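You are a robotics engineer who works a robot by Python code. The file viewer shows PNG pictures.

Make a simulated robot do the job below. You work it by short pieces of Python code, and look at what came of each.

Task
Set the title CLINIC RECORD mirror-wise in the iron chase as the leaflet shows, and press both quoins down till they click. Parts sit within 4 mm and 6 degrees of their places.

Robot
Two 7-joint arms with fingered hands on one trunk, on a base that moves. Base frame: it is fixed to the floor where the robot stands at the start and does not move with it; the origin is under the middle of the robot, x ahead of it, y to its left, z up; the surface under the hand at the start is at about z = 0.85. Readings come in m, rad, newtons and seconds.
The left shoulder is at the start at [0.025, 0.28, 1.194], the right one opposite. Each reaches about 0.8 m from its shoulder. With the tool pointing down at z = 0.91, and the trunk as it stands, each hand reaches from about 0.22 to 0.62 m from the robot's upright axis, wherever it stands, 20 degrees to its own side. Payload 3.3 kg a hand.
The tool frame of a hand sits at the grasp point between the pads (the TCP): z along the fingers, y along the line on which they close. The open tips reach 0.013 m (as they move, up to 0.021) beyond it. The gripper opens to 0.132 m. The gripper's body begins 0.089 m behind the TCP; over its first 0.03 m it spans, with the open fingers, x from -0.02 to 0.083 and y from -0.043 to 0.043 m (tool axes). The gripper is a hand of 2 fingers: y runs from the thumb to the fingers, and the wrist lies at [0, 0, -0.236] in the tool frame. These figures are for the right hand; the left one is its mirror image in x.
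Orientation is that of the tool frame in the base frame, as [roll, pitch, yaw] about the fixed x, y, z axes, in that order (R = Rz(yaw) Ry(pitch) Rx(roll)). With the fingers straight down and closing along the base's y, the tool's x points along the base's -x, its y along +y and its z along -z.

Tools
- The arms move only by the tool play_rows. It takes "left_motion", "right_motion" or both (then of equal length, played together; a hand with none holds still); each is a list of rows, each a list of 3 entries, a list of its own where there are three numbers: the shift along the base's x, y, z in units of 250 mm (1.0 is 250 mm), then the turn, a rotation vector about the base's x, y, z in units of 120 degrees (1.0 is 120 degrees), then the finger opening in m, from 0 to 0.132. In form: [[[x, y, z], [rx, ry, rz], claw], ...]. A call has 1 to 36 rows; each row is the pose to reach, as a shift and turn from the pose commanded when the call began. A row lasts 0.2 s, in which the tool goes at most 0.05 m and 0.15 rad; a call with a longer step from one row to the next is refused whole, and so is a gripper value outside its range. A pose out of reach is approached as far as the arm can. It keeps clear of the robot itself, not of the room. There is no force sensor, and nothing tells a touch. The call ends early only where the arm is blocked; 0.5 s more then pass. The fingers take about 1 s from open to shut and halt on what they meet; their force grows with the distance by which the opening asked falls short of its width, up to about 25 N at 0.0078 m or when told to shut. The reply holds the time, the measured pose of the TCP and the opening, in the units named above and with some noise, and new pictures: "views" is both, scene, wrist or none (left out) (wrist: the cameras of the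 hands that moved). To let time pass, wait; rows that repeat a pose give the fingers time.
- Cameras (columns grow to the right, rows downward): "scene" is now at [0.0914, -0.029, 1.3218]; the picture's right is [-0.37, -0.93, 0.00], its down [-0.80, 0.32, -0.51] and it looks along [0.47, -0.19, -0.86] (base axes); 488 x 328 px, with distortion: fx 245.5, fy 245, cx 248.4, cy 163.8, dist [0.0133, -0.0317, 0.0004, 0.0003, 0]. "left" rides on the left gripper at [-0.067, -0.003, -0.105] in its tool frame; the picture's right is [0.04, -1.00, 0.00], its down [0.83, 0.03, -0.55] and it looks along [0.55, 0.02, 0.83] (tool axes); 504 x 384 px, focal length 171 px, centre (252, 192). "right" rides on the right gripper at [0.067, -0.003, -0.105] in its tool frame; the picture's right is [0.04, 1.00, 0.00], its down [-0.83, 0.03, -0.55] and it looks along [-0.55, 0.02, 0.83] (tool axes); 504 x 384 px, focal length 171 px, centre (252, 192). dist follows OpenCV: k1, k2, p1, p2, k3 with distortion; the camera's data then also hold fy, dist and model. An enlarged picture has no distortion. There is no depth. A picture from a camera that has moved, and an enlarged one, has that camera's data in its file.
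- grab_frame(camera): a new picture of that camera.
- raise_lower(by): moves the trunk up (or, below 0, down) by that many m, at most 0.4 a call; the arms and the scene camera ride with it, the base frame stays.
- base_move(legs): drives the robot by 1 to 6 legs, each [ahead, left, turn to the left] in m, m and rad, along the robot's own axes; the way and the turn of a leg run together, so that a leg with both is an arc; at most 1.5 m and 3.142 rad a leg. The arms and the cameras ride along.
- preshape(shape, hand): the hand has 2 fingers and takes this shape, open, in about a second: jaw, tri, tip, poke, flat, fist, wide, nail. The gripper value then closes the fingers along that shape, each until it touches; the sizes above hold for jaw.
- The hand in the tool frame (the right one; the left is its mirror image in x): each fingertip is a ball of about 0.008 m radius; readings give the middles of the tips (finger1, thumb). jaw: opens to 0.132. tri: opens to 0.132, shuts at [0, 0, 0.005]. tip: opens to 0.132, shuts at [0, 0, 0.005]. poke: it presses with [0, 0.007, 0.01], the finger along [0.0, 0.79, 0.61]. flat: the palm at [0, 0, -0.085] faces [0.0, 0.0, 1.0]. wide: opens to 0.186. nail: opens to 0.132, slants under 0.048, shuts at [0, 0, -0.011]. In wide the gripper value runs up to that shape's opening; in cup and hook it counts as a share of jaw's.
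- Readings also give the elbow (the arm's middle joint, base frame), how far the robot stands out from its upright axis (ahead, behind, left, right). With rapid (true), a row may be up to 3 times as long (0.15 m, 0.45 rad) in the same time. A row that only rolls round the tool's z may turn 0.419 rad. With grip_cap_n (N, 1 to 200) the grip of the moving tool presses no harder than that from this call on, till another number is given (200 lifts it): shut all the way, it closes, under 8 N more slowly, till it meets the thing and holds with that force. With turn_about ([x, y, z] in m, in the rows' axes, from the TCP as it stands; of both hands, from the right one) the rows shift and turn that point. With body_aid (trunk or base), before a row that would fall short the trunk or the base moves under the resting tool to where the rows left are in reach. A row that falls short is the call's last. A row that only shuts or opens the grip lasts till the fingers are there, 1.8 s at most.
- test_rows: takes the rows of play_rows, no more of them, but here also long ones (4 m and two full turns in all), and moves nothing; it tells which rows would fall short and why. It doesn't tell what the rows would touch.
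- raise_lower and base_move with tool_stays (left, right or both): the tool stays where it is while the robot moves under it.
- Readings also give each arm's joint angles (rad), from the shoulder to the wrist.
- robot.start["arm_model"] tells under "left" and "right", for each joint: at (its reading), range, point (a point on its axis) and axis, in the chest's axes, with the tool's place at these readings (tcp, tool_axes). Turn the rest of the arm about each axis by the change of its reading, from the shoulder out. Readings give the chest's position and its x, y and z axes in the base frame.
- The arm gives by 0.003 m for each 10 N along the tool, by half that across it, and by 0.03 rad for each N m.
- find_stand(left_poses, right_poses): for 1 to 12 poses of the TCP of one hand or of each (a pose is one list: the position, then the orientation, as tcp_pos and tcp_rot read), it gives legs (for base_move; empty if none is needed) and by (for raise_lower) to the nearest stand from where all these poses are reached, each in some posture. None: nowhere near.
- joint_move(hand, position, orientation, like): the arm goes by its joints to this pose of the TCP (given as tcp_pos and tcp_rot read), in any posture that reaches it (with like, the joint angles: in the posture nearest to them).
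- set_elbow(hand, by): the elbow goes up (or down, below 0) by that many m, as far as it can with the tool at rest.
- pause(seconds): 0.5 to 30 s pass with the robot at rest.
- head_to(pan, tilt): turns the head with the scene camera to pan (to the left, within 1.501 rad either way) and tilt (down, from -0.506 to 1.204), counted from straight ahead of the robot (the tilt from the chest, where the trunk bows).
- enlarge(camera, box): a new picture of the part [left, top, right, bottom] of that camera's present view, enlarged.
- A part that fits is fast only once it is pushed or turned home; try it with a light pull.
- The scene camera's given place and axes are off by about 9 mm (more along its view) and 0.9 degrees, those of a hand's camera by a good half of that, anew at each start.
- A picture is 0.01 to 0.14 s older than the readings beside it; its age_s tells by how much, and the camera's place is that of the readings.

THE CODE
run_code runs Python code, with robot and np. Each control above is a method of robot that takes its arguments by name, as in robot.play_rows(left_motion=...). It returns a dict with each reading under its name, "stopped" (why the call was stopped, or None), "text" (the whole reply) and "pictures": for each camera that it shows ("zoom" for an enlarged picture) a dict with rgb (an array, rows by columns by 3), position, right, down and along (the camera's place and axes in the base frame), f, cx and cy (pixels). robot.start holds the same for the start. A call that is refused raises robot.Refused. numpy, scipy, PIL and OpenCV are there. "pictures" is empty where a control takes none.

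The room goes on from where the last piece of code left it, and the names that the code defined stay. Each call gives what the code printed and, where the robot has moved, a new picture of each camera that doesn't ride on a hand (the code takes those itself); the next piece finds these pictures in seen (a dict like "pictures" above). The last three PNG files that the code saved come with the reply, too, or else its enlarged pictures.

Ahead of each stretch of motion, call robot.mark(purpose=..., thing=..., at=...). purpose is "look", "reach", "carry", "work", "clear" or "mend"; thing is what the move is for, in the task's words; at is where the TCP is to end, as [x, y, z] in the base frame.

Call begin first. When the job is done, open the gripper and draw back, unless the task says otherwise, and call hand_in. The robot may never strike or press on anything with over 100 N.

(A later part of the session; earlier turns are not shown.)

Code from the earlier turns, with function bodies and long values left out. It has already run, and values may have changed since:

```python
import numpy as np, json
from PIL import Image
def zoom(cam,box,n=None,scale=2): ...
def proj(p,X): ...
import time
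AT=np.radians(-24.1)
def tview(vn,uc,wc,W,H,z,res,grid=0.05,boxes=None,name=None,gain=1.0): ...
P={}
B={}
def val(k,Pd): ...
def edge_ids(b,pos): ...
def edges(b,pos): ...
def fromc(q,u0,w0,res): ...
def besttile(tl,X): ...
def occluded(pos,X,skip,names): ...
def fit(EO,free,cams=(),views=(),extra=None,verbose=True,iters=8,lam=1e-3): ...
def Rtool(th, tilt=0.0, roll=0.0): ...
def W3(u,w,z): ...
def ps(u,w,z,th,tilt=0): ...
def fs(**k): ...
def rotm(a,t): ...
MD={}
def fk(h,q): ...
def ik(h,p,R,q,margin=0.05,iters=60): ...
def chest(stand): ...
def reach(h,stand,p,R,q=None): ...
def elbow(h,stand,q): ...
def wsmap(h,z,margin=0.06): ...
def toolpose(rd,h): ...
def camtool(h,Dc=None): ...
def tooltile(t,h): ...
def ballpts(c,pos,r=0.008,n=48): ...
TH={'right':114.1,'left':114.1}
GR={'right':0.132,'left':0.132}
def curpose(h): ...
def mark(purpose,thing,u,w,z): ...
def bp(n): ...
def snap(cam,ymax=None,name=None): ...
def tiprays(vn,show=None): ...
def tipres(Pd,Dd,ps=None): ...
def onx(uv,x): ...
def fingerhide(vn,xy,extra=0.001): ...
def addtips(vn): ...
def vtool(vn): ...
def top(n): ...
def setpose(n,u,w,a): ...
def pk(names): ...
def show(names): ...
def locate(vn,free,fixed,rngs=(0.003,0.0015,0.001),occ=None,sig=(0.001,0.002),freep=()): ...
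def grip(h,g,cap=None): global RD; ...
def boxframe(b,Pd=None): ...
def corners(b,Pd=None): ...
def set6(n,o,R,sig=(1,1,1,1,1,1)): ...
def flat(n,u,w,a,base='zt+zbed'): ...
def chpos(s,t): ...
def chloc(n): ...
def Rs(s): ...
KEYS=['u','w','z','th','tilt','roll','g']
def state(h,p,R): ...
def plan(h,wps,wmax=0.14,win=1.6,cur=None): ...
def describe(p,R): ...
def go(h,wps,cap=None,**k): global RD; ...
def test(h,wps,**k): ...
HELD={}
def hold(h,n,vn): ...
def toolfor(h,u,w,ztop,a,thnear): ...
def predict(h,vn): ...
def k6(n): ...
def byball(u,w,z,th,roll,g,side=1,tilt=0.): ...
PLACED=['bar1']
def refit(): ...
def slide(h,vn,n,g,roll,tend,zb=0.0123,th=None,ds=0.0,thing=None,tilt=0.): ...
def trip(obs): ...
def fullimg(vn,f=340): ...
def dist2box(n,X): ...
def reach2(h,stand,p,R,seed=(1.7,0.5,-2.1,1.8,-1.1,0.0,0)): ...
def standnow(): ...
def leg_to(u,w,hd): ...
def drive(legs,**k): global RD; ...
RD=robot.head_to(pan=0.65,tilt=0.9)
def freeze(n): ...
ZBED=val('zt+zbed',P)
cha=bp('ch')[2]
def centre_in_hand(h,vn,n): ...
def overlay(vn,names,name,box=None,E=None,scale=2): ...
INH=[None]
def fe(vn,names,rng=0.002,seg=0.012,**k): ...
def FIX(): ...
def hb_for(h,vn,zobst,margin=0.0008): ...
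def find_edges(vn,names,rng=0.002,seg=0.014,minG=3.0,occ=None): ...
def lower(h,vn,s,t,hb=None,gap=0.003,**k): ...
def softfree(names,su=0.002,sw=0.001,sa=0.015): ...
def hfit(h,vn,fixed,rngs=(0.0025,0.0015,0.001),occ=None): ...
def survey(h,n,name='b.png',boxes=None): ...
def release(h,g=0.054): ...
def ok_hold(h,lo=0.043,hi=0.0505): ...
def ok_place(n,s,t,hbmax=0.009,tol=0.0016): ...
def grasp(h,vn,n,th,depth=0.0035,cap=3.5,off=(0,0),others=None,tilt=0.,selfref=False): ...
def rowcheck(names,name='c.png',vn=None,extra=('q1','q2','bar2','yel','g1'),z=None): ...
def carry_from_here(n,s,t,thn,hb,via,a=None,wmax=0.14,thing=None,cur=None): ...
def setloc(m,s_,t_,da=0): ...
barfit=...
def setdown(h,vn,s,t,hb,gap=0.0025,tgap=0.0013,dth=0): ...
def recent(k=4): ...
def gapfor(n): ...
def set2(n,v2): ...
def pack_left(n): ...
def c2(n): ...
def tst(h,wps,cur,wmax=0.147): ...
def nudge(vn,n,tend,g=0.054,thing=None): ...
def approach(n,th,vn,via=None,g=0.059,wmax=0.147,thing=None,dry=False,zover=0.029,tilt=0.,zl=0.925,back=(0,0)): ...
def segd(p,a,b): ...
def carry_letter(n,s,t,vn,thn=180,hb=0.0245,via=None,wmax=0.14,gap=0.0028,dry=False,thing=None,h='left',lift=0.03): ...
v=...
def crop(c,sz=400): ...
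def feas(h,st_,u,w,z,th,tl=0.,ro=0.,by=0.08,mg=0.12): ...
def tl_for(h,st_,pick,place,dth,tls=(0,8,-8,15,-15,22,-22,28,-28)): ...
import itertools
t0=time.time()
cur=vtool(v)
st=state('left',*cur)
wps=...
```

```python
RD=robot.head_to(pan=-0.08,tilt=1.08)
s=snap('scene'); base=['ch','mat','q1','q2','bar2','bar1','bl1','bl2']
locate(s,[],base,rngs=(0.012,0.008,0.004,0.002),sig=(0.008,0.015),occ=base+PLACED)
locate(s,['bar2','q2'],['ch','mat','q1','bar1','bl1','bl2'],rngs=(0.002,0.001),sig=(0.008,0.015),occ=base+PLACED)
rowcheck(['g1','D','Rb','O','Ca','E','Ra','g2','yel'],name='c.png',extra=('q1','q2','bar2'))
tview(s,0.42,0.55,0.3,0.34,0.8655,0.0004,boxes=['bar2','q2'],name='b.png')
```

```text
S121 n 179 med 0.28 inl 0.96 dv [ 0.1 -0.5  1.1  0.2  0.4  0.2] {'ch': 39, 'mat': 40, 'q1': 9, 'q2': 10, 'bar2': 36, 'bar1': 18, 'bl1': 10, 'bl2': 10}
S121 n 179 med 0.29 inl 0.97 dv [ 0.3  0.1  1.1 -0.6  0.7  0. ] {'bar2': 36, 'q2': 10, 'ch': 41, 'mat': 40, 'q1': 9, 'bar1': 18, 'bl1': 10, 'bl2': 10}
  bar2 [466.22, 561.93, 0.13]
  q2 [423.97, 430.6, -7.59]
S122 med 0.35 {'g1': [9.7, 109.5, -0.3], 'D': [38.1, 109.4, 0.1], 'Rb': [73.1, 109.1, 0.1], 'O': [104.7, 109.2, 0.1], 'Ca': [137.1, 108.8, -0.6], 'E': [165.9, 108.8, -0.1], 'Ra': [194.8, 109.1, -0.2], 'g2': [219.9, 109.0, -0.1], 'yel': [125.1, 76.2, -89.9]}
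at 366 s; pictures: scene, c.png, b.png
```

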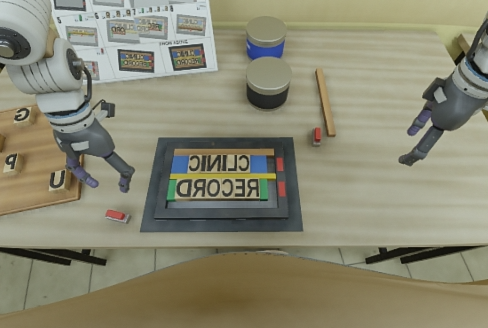

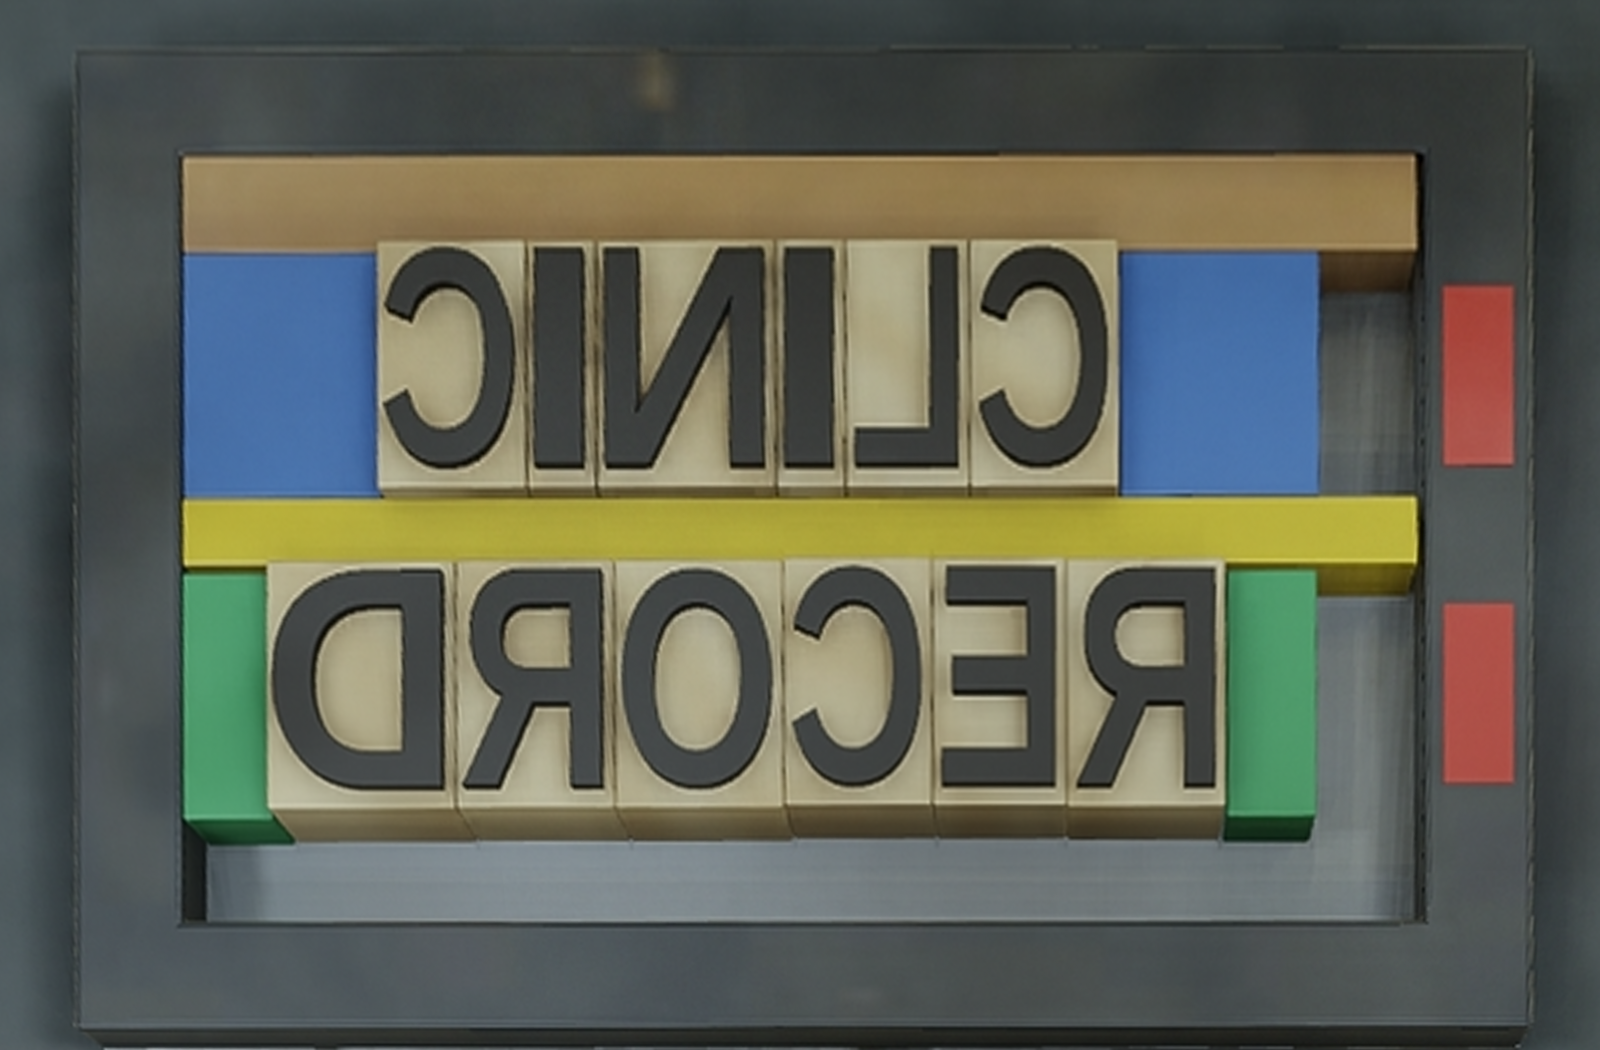

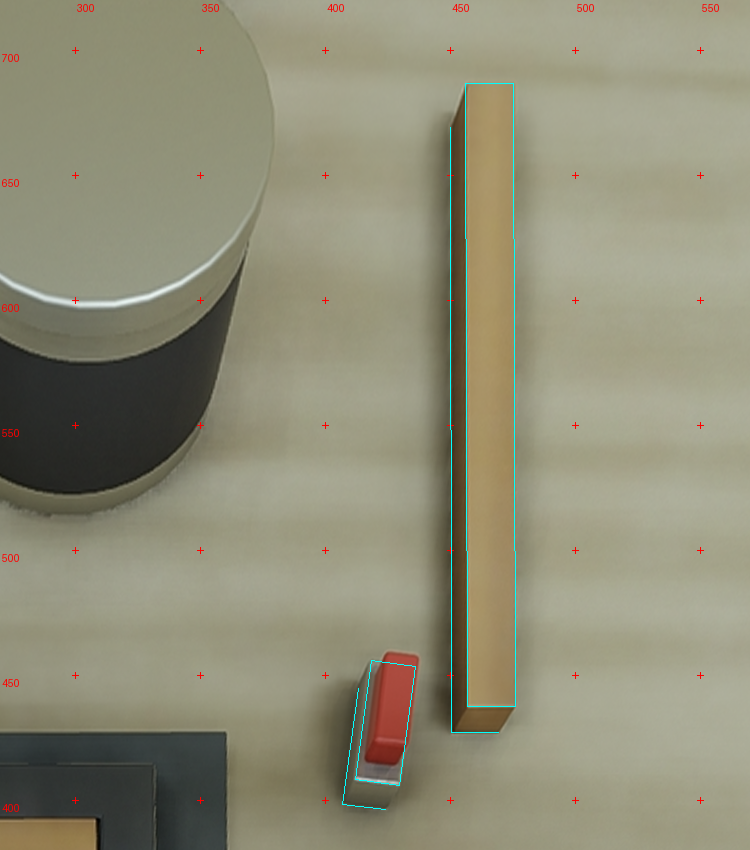

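```python
for m,s_,t_ in [('g1',9.6,109.5),('D',38.1,108.9),('Rb',72.9,108.7),('O',105.2,108.8),('Ca',137.1,108.2),('E',165.6,108.3),('Ra',194.9,108.7),('g2',220.1,108.8)]: setloc(m,s_,t_)
u,w,a=bp('bar2'); h='right'
wps=[dict(u=0.49,w=0.46,z=0.945,th=112,tilt=-8,g=0.033),dict(u=u,w=w+0.001,z=0.903,th=90+a,tilt=-11,v=0.034),dict(z=0.892,v=0.011)]
if test(h,wps):
    mark('reach','bottom brown bar',u,w,0.867); go(h,wps); v1=snap(h)
    locate(v1,[],['bar2','q2','ch','mat'],rngs=(0.006,0.004,0.002,0.001),sig=(0.002,0.003))
    tview(v1,u,w+0.03,0.2,0.26,top('bar2'),0.0003,boxes=['bar2'],name='b.png')
    Image.fromarray(robot.grab_frame(camera=h)['pictures'][h]['rgb']).resize((1008,768)).save('a.png')
```

```text
11 rows: every row is in reach
11 rows; stopped: None | aim [466.2 562.9 892. ] [ 90.13 -11.    -0.24] | at u 467.3 w 562.3 z 891.5 th 90.07 tilt -10.67 roll -0.34 | width 0.0349
  q [1.62, 0.272, -2.105, 0.881, -1.023, 0.223, 0.784] tips [[-0.0003, 0.025, 0.0048], [0.0001, -0.0258, 0.0035]] t 368.8
R123 n 20 med 0.22 inl 1.0 dv [ 0.4 -0.4  1.1 -0.2 -0.4  2.2] {'bar2': 20, 'q2': 0, 'ch': 0, 'mat': 0}
  tool u 467.3 w 562.9 z 892.7 th 90.20 tilt -10.70 roll -0.33
at 369 s; pictures: scene, b.png, a.png
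```

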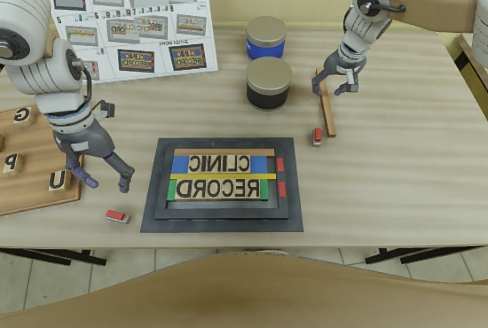

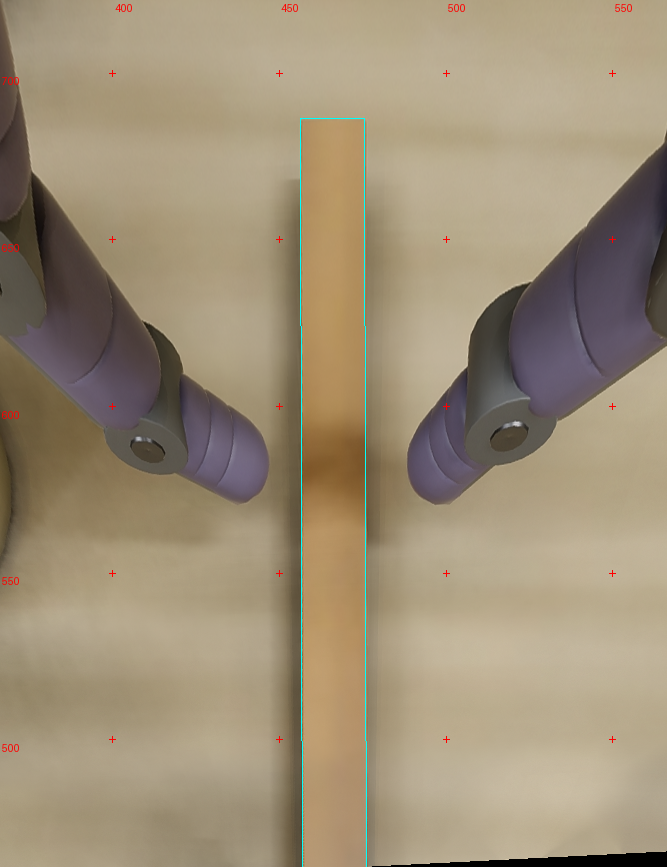

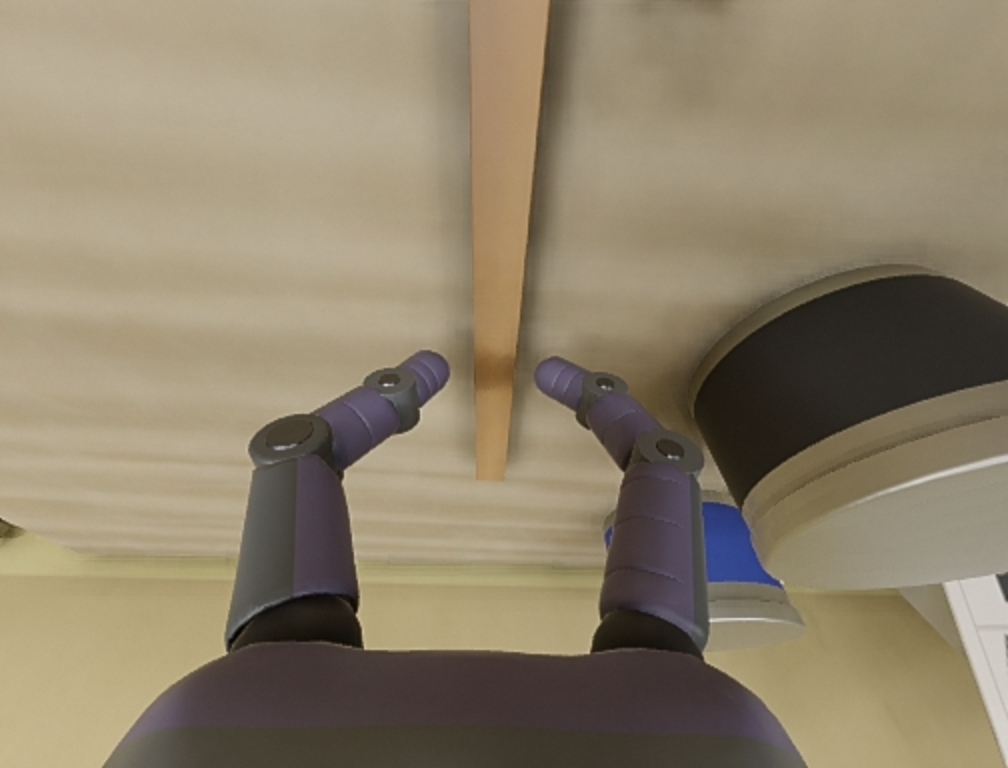

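```python
n='bar2'; h='right'
v=grasp(h,v1,n,90,cap=4,depth=0.0036,off=(-0.003,0),others=['bar2'],tilt=-11,selfref=True)
Image.fromarray(robot.grab_frame(camera=h)['pictures'][h]['rgb']).resize((1008,768)).save('b.png')
z=zoom('right',[189,144,315,240],'c.png',scale=2)
```

```text
6 rows; stopped: None | aim [466.2 564.  866.9] [ 90.13 -11.     0.  ] | at u 465.5 w 564.4 z 866.4 th 90.15 tilt -11.10 roll 0.12 | width 0.0349
  q [1.555, 0.239, -2.119, 0.815, -0.979, 0.211, 0.771] tips [[-0.0003, 0.025, 0.0048], [0.0001, -0.0258, 0.0035]] t 370.4
grip 0.0 -> 0.0165 [[-0.0008, 0.016, 0.0054], [0.0001, -0.0154, 0.0047]] dt 1.6 None | u 465.3 w 564.4 z 866.3 th 90.16 tilt -11.12 roll 0.12
R124 n 16 med 0.36 inl 1.0 dv [-0.4 -1.5 -0.3 -0.6  0.   0.1] {'bar2': 16}
  tool u 466.9 w 564.7 z 866.1 th 90.17 tilt -11.13 roll 0.15
R124 n 16 med 0.22 inl 1.0 dv [-0.3 -1.  -0.2 -0.3  0.1 -0.4] {'bar2': 16}
  bar2 [465.75, 561.79, 0.12]
  tool u 466.4 w 564.6 z 866.1 th 90.15 tilt -11.12 roll 0.14
  in hand [ 2.84  0.66 -0.02]
at 372 s; pictures: scene, a.png, b.png, c.png
```

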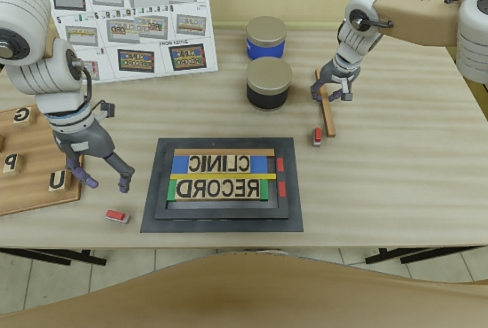

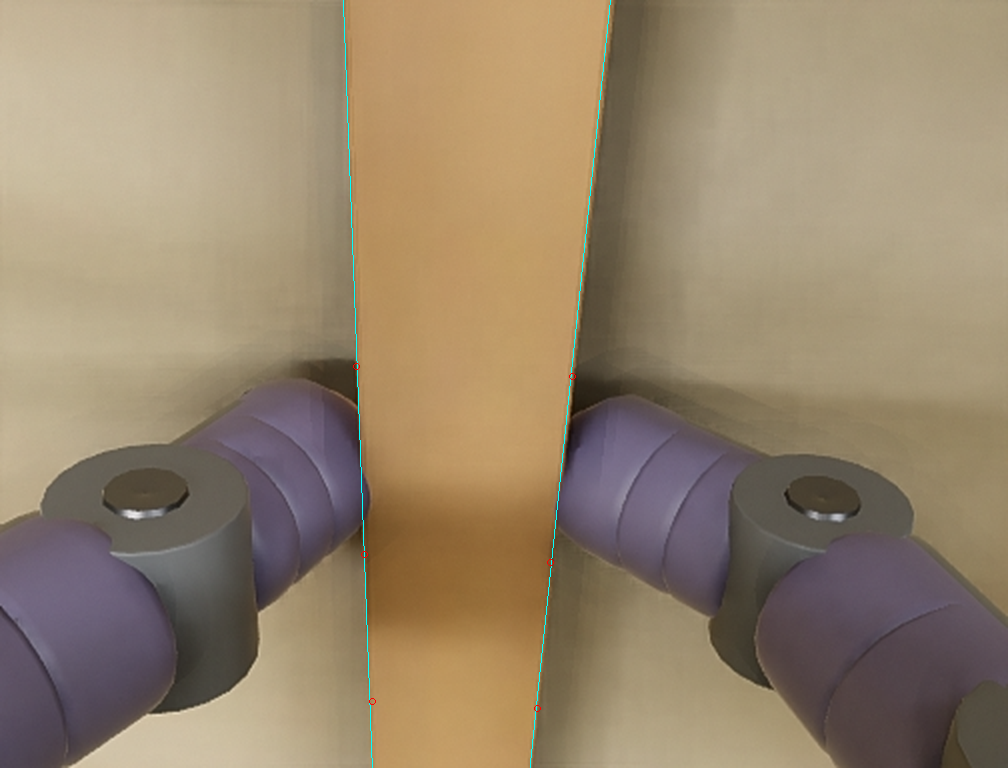

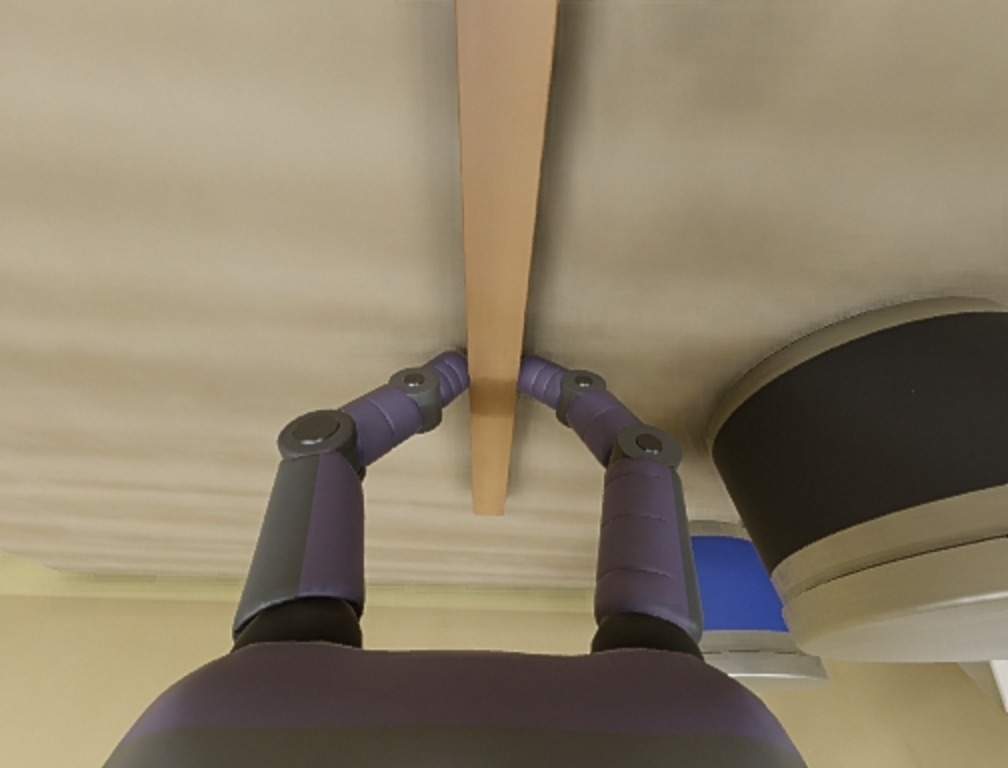

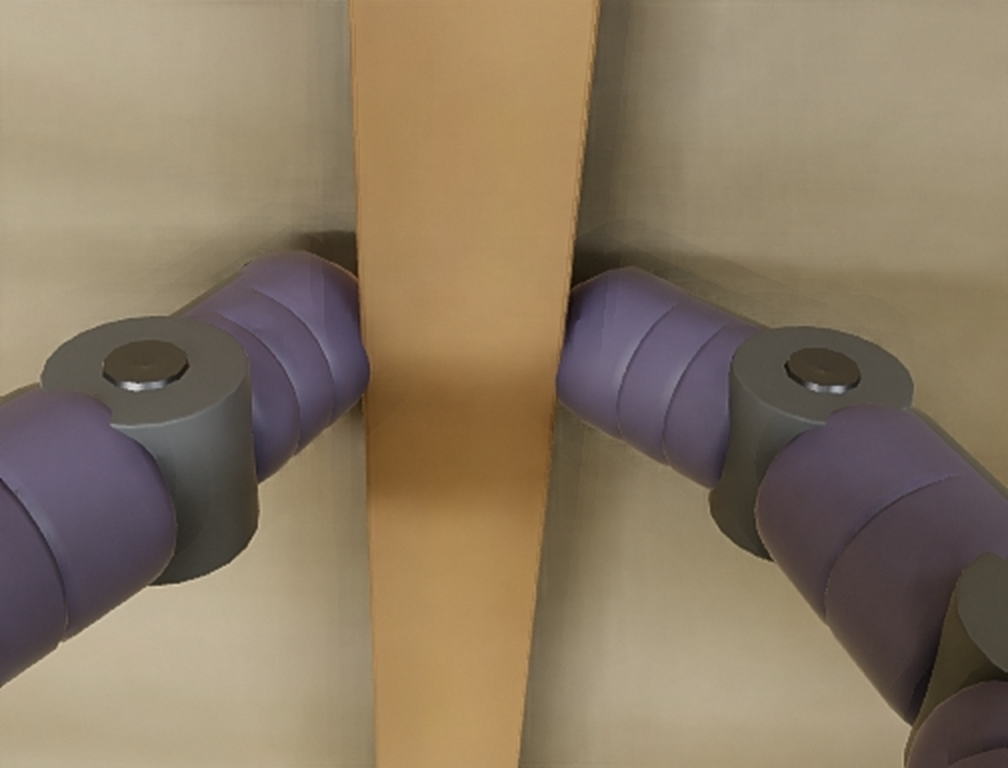

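```python
v2=carry_letter('bar2',P['chW']/2,0.1468,v,via=[(0.46,0.42),(0.39,0.31)],hb=0.030,wmax=0.13,gap=0.0,lift=0.03,thing='bottom brown bar',h='right',dry=True)
_FIX=FIX
def FIX(): return ['ch','mat']+PLACED+[m for m in ('q2','bar2') if m not in PLACED and m!=INH[0]]
print(INH,HELD['right'][0])
v2=carry_letter('bar2',P['chW']/2,0.1468,v,via=[(0.46,0.42),(0.39,0.31)],hb=0.030,wmax=0.13,gap=0.0,lift=0.03,thing='bottom brown bar',h='right')
if v2: v2=barfit('right','bar2',name='c.png')
```

```text
18 rows: right hand would fall short: row 16, 17, 18 (row 16: the arm would meet the robot's body; short by 0.03 m and 0.0 rad; the last pose is in reach with the trunk moved by -0.2 m; with body_aid the robot looks for a place from which the rows are in reach)
['bar2'] bar2
18 rows: right hand would fall short: row 16, 17, 18 (row 16: the arm would meet the robot's body; short by 0.03 m and 0.0 rad; the last pose is in reach with the trunk moved by -0.2 m; with body_aid the robot looks for a place from which the rows are in reach)
at 372 s; pictures: scene
```

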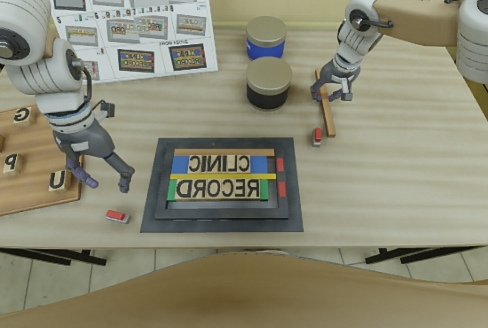

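```python
cur=vtool(v)
for ro in (0,9):
  for du in (0,0.04,-0.04):
    for dw in (0.02,0.04,0.06,0.08,0.10):
        r=tst('right',[dict(z=0.9),dict(u=0.46,w=0.45,z=0.924,th=110),dict(u=0.36,w=0.36,th=145),dict(u=0.18+du,w=0.243+dw,z=0.91,th=180),dict(z=0.888,roll=ro,v=0.01)],cur)
        if 'every row' in r[1]: break
    print(ro,du,dw,r[1][:120])
for st_ in [(0.233,-0.10,4),(0.22,-0.11,4),(0.24,-0.11,0),(0.22,-0.11,0),(0.24,-0.10,-4)]:
    print(st_)
    for nm,h,a_ in [('q1pick',"left",(-0.047,0.2186,0.88,76.8,20)),('s2',"left",(0.299,0.28,0.887,180,12)),('s2',"left",(0.299,0.28,0.887,180,20)),
        ('barplace','right',(0.183,0.243,0.891,180,-11)),('q2','right',(0.4238,0.4307,0.88,172.2,0)),('Rs1','right',(0.299,0.3435,0.887,180,0)),('Rs2','right',(0.299,0.28,0.887,180,0))]:
        q,e=feas(h,st_,*a_,mg=0.08); print('   ',nm,a_[-1],'e %.3f'%e,np.round(q,2))
```

```text
0 0 0.02 every row is in reach
0 0.04 0.02 every row is in reach
0 -0.04 0.02 every row is in reach
9 0 0.02 every row is in reach
9 0.04 0.02 every row is in reach
9 -0.04 0.02 every row is in reach
(0.233, -0.1, 4)
    q1pick 20 e 0.000 [ 1.64  0.33 -2.14  1.45 -1.27  0.36 -2.36]
    s2 12 e 0.010 [ 1.39 -0.32 -1.65  0.9  -1.23 -0.06 -0.45]
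    s2 20 e 0.000 [ 1.49 -0.23 -1.89  1.09 -0.93  0.14 -0.27]
    barplace -11 e 0.000 [ 1.56 -0.12 -1.89  1.43 -1.06 -0.01  0.06]
    q2 0 e 0.000 [ 1.56  0.03 -2.27  0.64 -1.07  0.52 -0.61]
    Rs1 0 e 0.000 [ 1.61 -0.04 -2.04  1.11 -1.15  0.22 -0.31]
    Rs2 0 e 0.000 [ 1.62  0.05 -1.98  1.5  -1.17  0.05 -0.05]
(0.22, -0.11, 4)
    q1pick 20 e 0.000 [ 1.63  0.27 -2.14  1.37 -1.27  0.39 -2.38]
    s2 12 e 0.022 [ 1.38 -0.32 -1.64  0.89 -1.2  -0.06 -0.46]
    s2 20 e 0.000 [ 1.48 -0.31 -1.91  0.95 -0.93  0.2  -0.31]
    barplace -11 e 0.000 [ 1.56 -0.07 -1.9   1.44 -1.06  0.    0.02]
    q2 0 e 0.000 [ 1.54 -0.   -2.37  0.51 -1.04  0.64 -0.65]
    Rs1 0 e 0.000 [ 1.61 -0.02 -2.06  1.08 -1.14  0.24 -0.35]
    Rs2 0 e 0.000 [ 1.63  0.09 -1.99  1.49 -1.16  0.06 -0.09]
(0.24, -0.11, 0)
    q1pick 20 e 0.000 [ 1.65  0.44 -2.15  1.51 -1.26  0.34 -2.34]
    s2 12 e 0.000 [ 1.54 -0.28 -1.94  1.02 -1.03  0.18 -0.21]
    s2 20 e 0.000 [ 1.5  -0.11 -1.88  1.19 -0.92  0.1  -0.23]
    barplace -11 e 0.000 [ 1.55 -0.24 -1.9   1.24 -1.06  0.08 -0.06]
    q2 0 e 0.013 [ 1.54 -0.13 -2.49  0.48 -0.94  0.72 -0.53]
    Rs1 0 e 0.000 [ 1.58 -0.25 -2.12  0.78 -1.15  0.37 -0.46]
    Rs2 0 e 0.000 [ 1.61 -0.08 -1.99  1.3  -1.17  0.12 -0.17]
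(0.22, -0.11, 0)
    q1pick 20 e 0.000 [ 1.64  0.39 -2.13  1.51 -1.26  0.34 -2.3 ]
    s2 12 e 0.005 [ 1.41 -0.32 -1.69  0.84 -1.2  -0.01 -0.41]
    s2 20 e 0.000 [ 1.49 -0.19 -1.89  1.1  -0.92  0.13 -0.23]
    barplace -11 e 0.000 [ 1.56 -0.16 -1.9   1.34 -1.06  0.05 -0.05]
    q2 0 e 0.010 [ 1.54 -0.1  -2.49  0.48 -0.95  0.72 -0.57]
    Rs1 0 e 0.000 [ 1.59 -0.16 -2.09  0.9  -1.15  0.31 -0.45]
    Rs2 0 e 0.000 [ 1.62 -0.01 -1.99  1.37 -1.17  0.1  -0.17]
(0.24, -0.1, -4)
    q1pick 20 e 0.000 [ 1.65  0.58 -2.14  1.69 -1.24  0.27 -2.24]
    s2 12 e 0.000 [ 1.55 -0.15 -1.92  1.22 -1.03  0.09 -0.09]
    s2 20 e 0.000 [ 1.5  -0.   -1.88  1.37 -0.91  0.01 -0.12]
    barplace -11 e 0.000 [ 1.54 -0.32 -1.9   1.18 -1.07  0.1  -0.11]
    q2 0 e 0.020 [ 1.54 -0.2  -2.49  0.48 -0.93  0.71 -0.53]
    Rs1 0 e 0.005 [ 1.58 -0.32 -2.15  0.75 -1.13  0.39 -0.47]
    Rs2 0 e 0.000 [ 1.6  -0.17 -1.98  1.23 -1.18  0.14 -0.22]
at 372 s; pictures: scene
```

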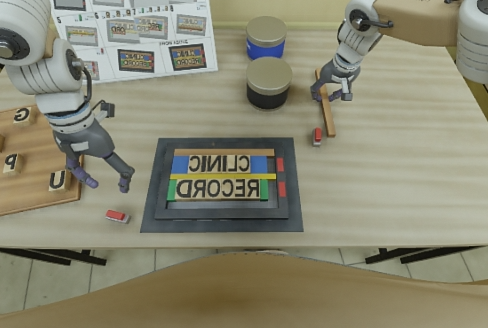

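```python
for ro in (0,9):
  for dw in (-0.01,0,0.005,0.01,0.015):
    for via in ((0.36,0.36),(0.39,0.31)):
        r=tst('right',[dict(z=0.9),dict(u=0.46,w=0.45,z=0.924,th=110),dict(u=via[0],w=via[1],th=145),dict(u=0.18,w=0.243+dw,z=0.91,th=180),dict(z=0.888,roll=ro,v=0.01)],cur)
        print(ro,dw,via,r[0],r[1][:150])
```

```text
0 -0.01 (0.36, 0.36) 18 every row is in reach
0 -0.01 (0.39, 0.31) 18 every row is in reach
0 0 (0.36, 0.36) 18 every row is in reach
0 0 (0.39, 0.31) 18 every row is in reach
0 0.005 (0.36, 0.36) 18 every row is in reach
0 0.005 (0.39, 0.31) 18 every row is in reach
0 0.01 (0.36, 0.36) 17 every row is in reach
0 0.01 (0.39, 0.31) 18 every row is in reach
0 0.015 (0.36, 0.36) 17 every row is in reach
0 0.015 (0.39, 0.31) 18 every row is in reach
9 -0.01 (0.36, 0.36) 18 every row is in reach
9 -0.01 (0.39, 0.31) 18 every row is in reach
9 0 (0.36, 0.36) 18 every row is in reach
9 0 (0.39, 0.31) 18 every row is in reach
9 0.005 (0.36, 0.36) 18 every row is in reach
9 0.005 (0.39, 0.31) 18 every row is in reach
9 0.01 (0.36, 0.36) 17 every row is in reach
9 0.01 (0.39, 0.31) 18 every row is in reach
9 0.015 (0.36, 0.36) 17 every row is in reach
9 0.015 (0.39, 0.31) 18 every row is in reach
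at 372 s; pictures: scene
```

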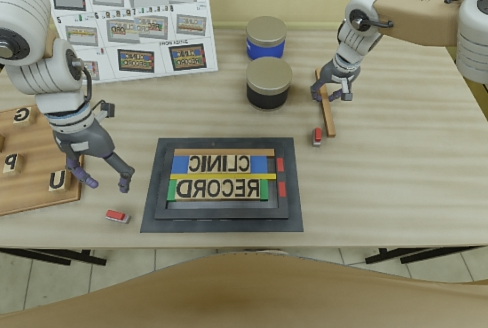

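```python
def toolbox(h,s,t,hb,a,tx=0.,ty=0.,thnear=180):
    # tool pose that puts the middle of the held box's underside at chase (s,t), hb over the bed
    n,oh,Rh=HELD[h]; ht=val(B[n]['z1'],P)-val(B[n]['z0'],P)
    Rb=rotm([0,0,1],AT+np.radians(a)-np.pi/2)@rotm([1,0,0],np.radians(tx))@rotm([0,1,0],np.radians(ty)); R=Rb@Rh.T
    p=W3(*chpos(s,t),ZBED+hb)+Rb[:,2]*ht-R@oh; s_=state(h,p,R); s_[3]+=360*round((thnear-s_[3])/360); return dict(zip(KEYS[:6],map(float,s_[:6])))
h='right'; tg=toolbox(h,P['chW']/2,0.1468,0.030,90+cha); print(tg)
wps=[dict(z=0.897,v=0.011),dict(u=0.46,w=0.42,z=0.924,th=114),dict(u=0.39,w=0.31,th=140),dict(tg,z=0.916,v=0.034),dict(tg,v=0.01)]
if abs(tg['th']-180)<3 and test(h,wps,cur=vtool(v),wmax=0.13):
    mark('carry','bottom brown bar',tg['u'],tg['w'],tg['z']-0.015); go(h,wps,cur=vtool(v),wmax=0.13)
    v2=barfit('right','bar2',name='c.png')
    tview(v2,0.16,0.245,0.24,0.1,top('bar2')+P['bar2.dz'],0.0002,boxes=['bar2','ch'],name='b.png')
```

```text
{'u': 0.18079719642777176, 'w': 0.24210744653246996, 'z': 0.9034203046316817, 'th': 180.09116724377574, 'tilt': -11.12000996513113, 'roll': 0.14299182443307898}
20 rows: every row is in reach
20 rows; stopped: None | aim [180.8 242.1 903.4] [ 1.8009e+02 -1.1120e+01  1.4000e-01] | at u 179.3 w 241.1 z 903.2 th 179.97 tilt -11.14 roll 0.07 | width 0.016
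  q [1.702, -0.173, -1.923, 1.845, -1.009, -0.084, 0.494] tips [[-0.0008, 0.016, 0.0054], [0.0001, -0.0154, 0.0047]] t 376.9
R125 n 195 med 0.62 inl 0.87 dv [ 0.3  1.7  2.6 -5.   6.8  2.3] own 13
  held bar2 s 123.27 t 149.14 a 89.86 bottom over bed 31.76 tx 0.80 ty 0.39 | tool u 178.4 w 240.0 z 905.1 th 180.05 tilt -10.72 roll -0.18
  row {'Ca': [137.2, 108.3, -0.3], 'E': [165.5, 108.2, -0.4], 'Ra': [194.9, 108.4, 0.0], 'g2': [220.1, 108.5, -0.0], 'yel': [124.9, 75.9, -89.7]}
  in hand [ 2.84  0.9  -0.05]
  both views: s 123.17 (mid 125.67) t 149.28 a 89.75 bottom 30.35 tx 2.61 ty -0.38 sd 0.22 [('R125', 0, np.float64(0.0)), ('R125', 0, np.float64(-0.1)), ('S126', 0, np.float64(0.0)), ('S126', 0, np.float64(-0.0)), ('S126', 2, np.float64(0.0)), ('S126', 2, np.float64(-0.1))]
  in hand [3.   1.02 1.35]
at 377 s; pictures: scene, c.png, b.png
```

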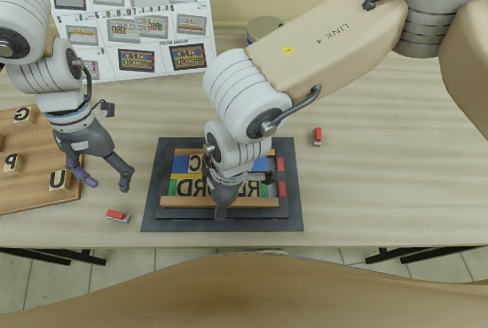

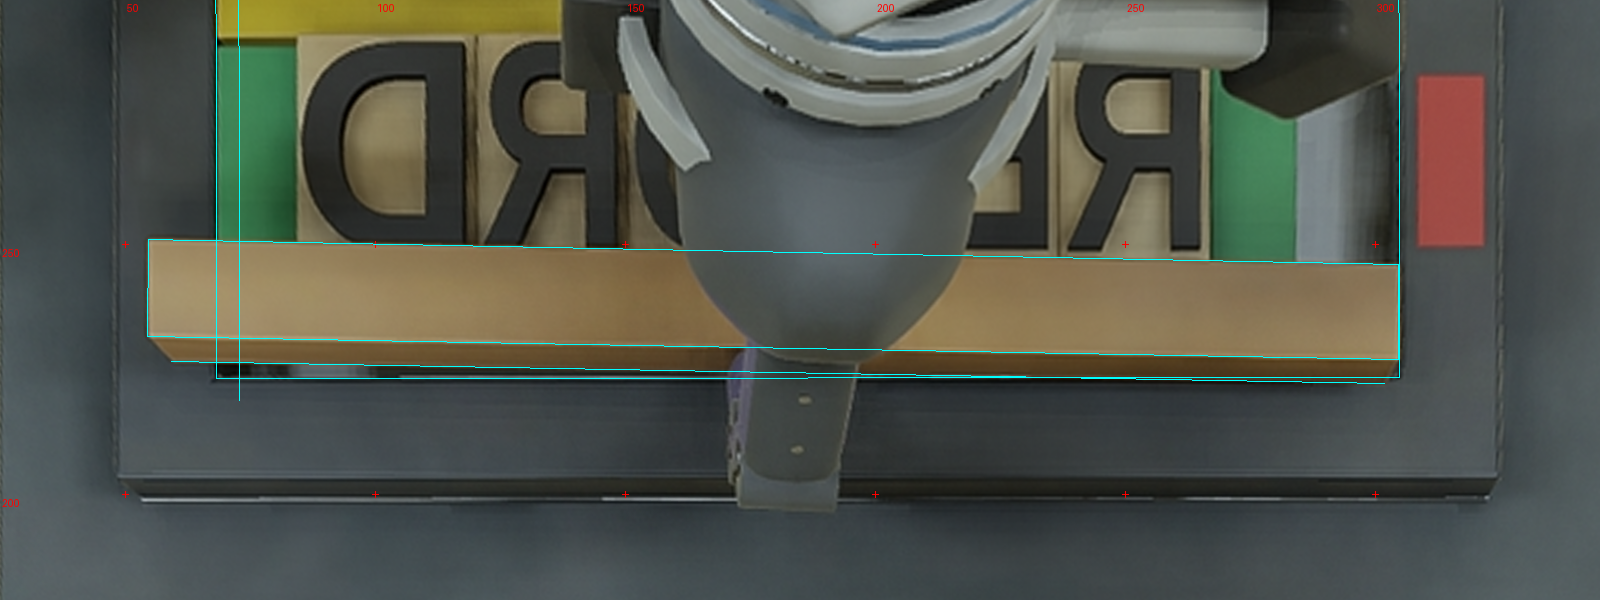

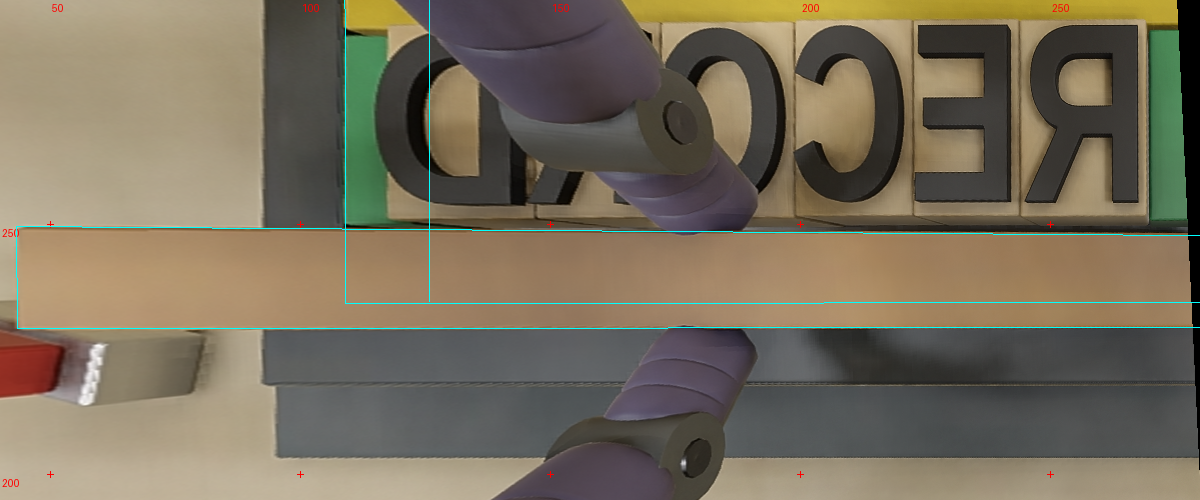

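```python
h='right'; tg=toolbox(h,P['chW']/2,0.1462,0.0192,90+cha,tx=-0.3); print(tg, describe(*vtool(v2)))
wps=[dict(tg,z=tg['z']+0.005,v=0.006,n=1.5),dict(tg,v=0.005)]
if test(h,wps,cur=vtool(v2)):
    go(h,wps,cur=vtool(v2)); v2=barfit('right','bar2',name='c.png')
    tview(v2,0.16,0.245,0.24,0.1,top('bar2')+P['bar2.dz'],0.0002,boxes=['bar2','ch'],name='b.png')
```

```text
{'u': 0.18071351017184384, 'w': 0.24307963121242132, 'z': 0.8938288014399011, 'th': 180.2481118584814, 'tilt': -7.811837191668033, 'roll': -0.5638696975233345} u 178.4 w 240.0 z 905.1 th 180.06 tilt -10.72 roll -0.17
5 rows: every row is in reach
5 rows; stopped: None | aim [180.7 243.1 893.8] [180.25  -7.81  -0.56] | at u 181.6 w 244.6 z 895.5 th 180.32 tilt -8.49 roll -0.14 | width 0.0164
  q [1.689, -0.208, -1.946, 1.777, -1.026, -0.047, 0.463] tips [[-0.0001, 0.0165, 0.0053], [0.0005, -0.0153, 0.0042]] t 378.2
R127 n 186 med 0.69 inl 0.87 dv [ 1.   1.7  1.1 -4.4  8.8  0. ] own 15
  held bar2 s 125.22 t 145.82 a 89.72 bottom over bed 20.81 tx 0.24 ty -0.46 | tool u 180.4 w 244.2 z 895.8 th 180.26 tilt -8.06 roll -0.50
  row {'Ca': [136.8, 108.2, -0.3], 'E': [165.2, 108.1, -0.8], 'Ra': [194.6, 108.3, -0.2], 'g2': [220.1, 108.8, 0.0], 'yel': [125.0, 75.8, -89.8]}
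  in hand [2.98 1.78 1.74]
  both views: s 125.73 (mid 125.67) t 145.93 a 89.89 bottom 20.63 tx 0.34 ty -1.20 sd 0.23 [('R127', 0, np.float64(-0.0)), ('R127', 0, np.float64(-0.8)), ('S128', 0, np.float64(0.2)), ('S128', 0, np.float64(-0.0)), ('S128', 2, np.float64(-0.2)), ('S128', 2, np.float64(-0.2))]
  in hand [3.44 1.8  1.81]
at 378 s; pictures: scene, c.png, b.png
```

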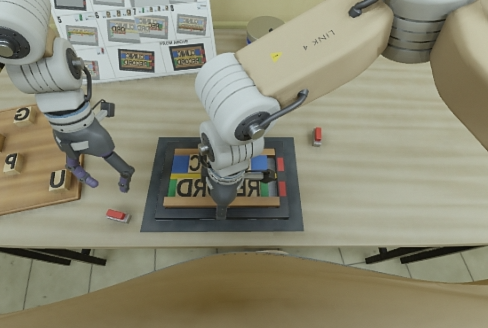

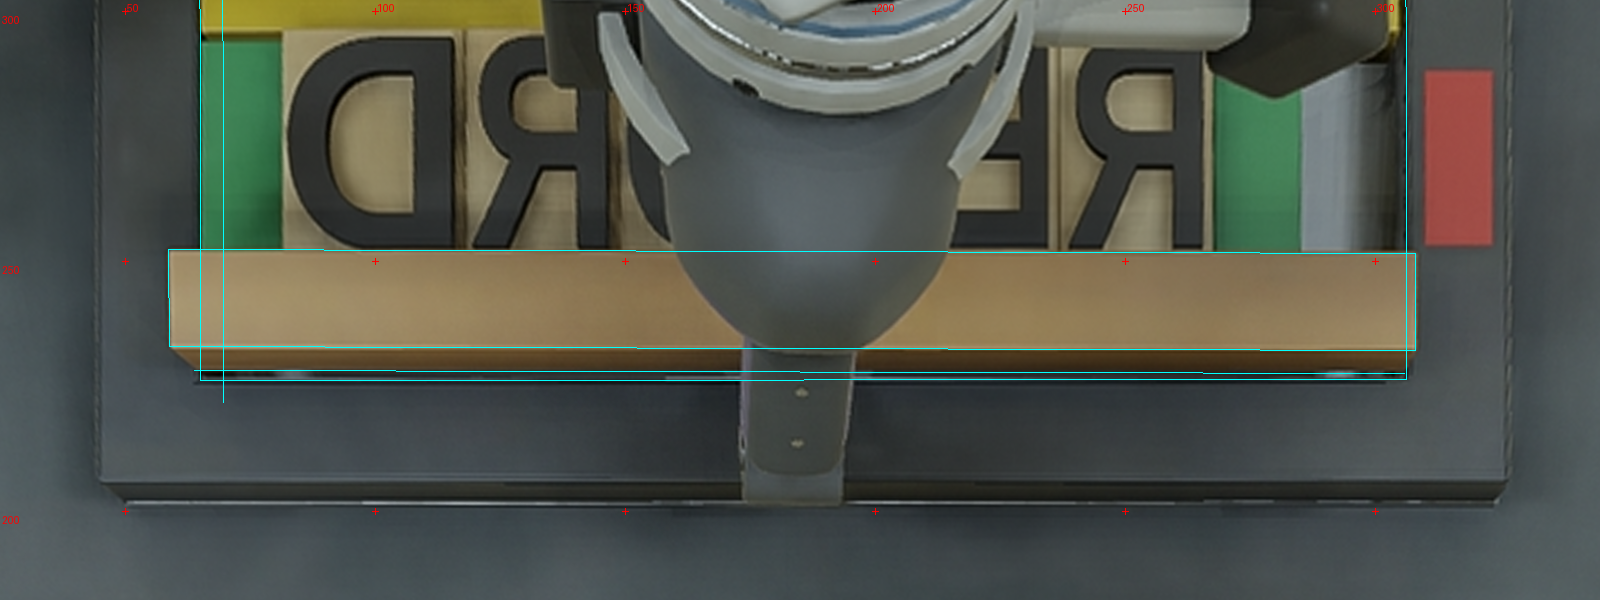

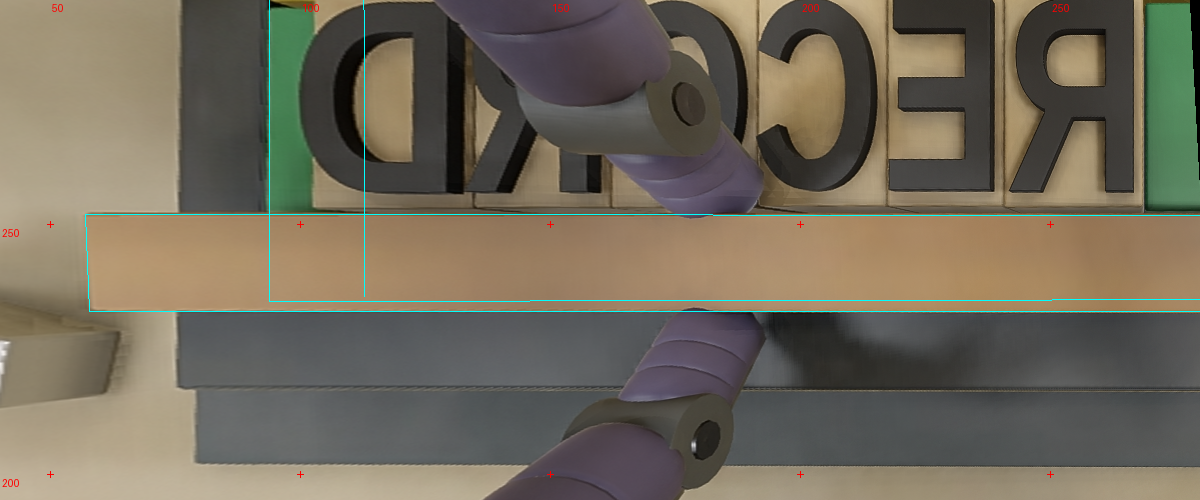

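```python
h='right'; S0=P['chW']/2
wps=[dict(toolbox(h,S0,0.1452,0.0188,90+cha,tx=-0.2,ty=-3),v=0.004,n=1.2),dict(toolbox(h,S0,0.1439,0.0173,90+cha,tx=-0.2,ty=-6),v=0.004,n=1.4),dict(toolbox(h,S0,0.1441,0.0145,90+cha,tx=-0.2,ty=-8),v=0.003,n=1.4)]
print(wps[-1])
if test(h,wps,cur=vtool(v2)):
    go(h,wps,cur=vtool(v2)); v2=barfit('right','bar2',name='c.png')
    tview(v2,0.16,0.245,0.24,0.1,top('bar2')+P['bar2.dz'],0.0002,boxes=['bar2','ch'],name='b.png')
    def ends(name='a.png'):
        im=Image.new('RGB',(1952,654))
        for i,sx in enumerate((0.004,0.247)):
            t=robot.grab_frame(camera='scene')['pictures']['scene']; c=proj(t,W3(*chpos(sx,0.145),ZBED+0.015)[None])[0][0]
            z=zoom('scene',[c[0]-24,c[1]-16,c[0]+24,c[1]+16]); im.paste(Image.fromarray(z['rgb']).resize((976,654),Image.LANCZOS),(976*i,0))
        im.save(name)
    ends()
```

```text
{'u': 0.18034727739117992, 'w': 0.2435326760325976, 'z': 0.8896674402891598, 'th': 181.34566006495436, 'tilt': -7.411461535031266, 'roll': 6.414786839556975, 'v': 0.003, 'n': 1.4}
6 rows: every row is in reach
6 rows; stopped: None | aim [180.3 243.5 889.7] [181.35  -7.41   6.41] | at u 181.5 w 243.9 z 890.8 th 181.28 tilt -7.91 roll 6.89 | width 0.0188
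  q [1.703, -0.281, -1.965, 1.834, -1.077, -0.176, 0.576] tips [[-0.0001, 0.0165, 0.0053], [0.0006, -0.0154, 0.0033]] t 379.6
R129 n 181 med 0.73 inl 0.83 dv [ 0.6  1.5  2.3 -3.5  7.  -0.8] own 15
  held bar2 s 125.71 t 146.85 a 89.38 bottom over bed 17.05 tx -0.32 ty -8.08 | tool u 180.5 w 243.5 z 892.5 th 181.20 tilt -7.57 roll 6.59
  row {'Ca': [137.5, 108.3, -0.0], 'E': [165.5, 108.1, -0.8], 'Ra': [194.8, 108.2, -0.2], 'g2': [220.1, 108.3, -0.0], 'yel': [124.9, 75.6, -89.7]}
  in hand [3.38 2.41 1.91]
  both views: s 125.44 (mid 125.67) t 146.89 a 89.39 bottom 16.85 tx 0.33 ty -6.36 sd 0.27 [('S130', 0, np.float64(-0.5)), ('S130', 0, np.float64(-1.3)), ('S130', 2, np.float64(-0.7)), ('S130', 2, np.float64(-0.7))]
  in hand [3.12 2.44 2.16]
at 380 s; pictures: scene, c.png, b.png, a.png
```

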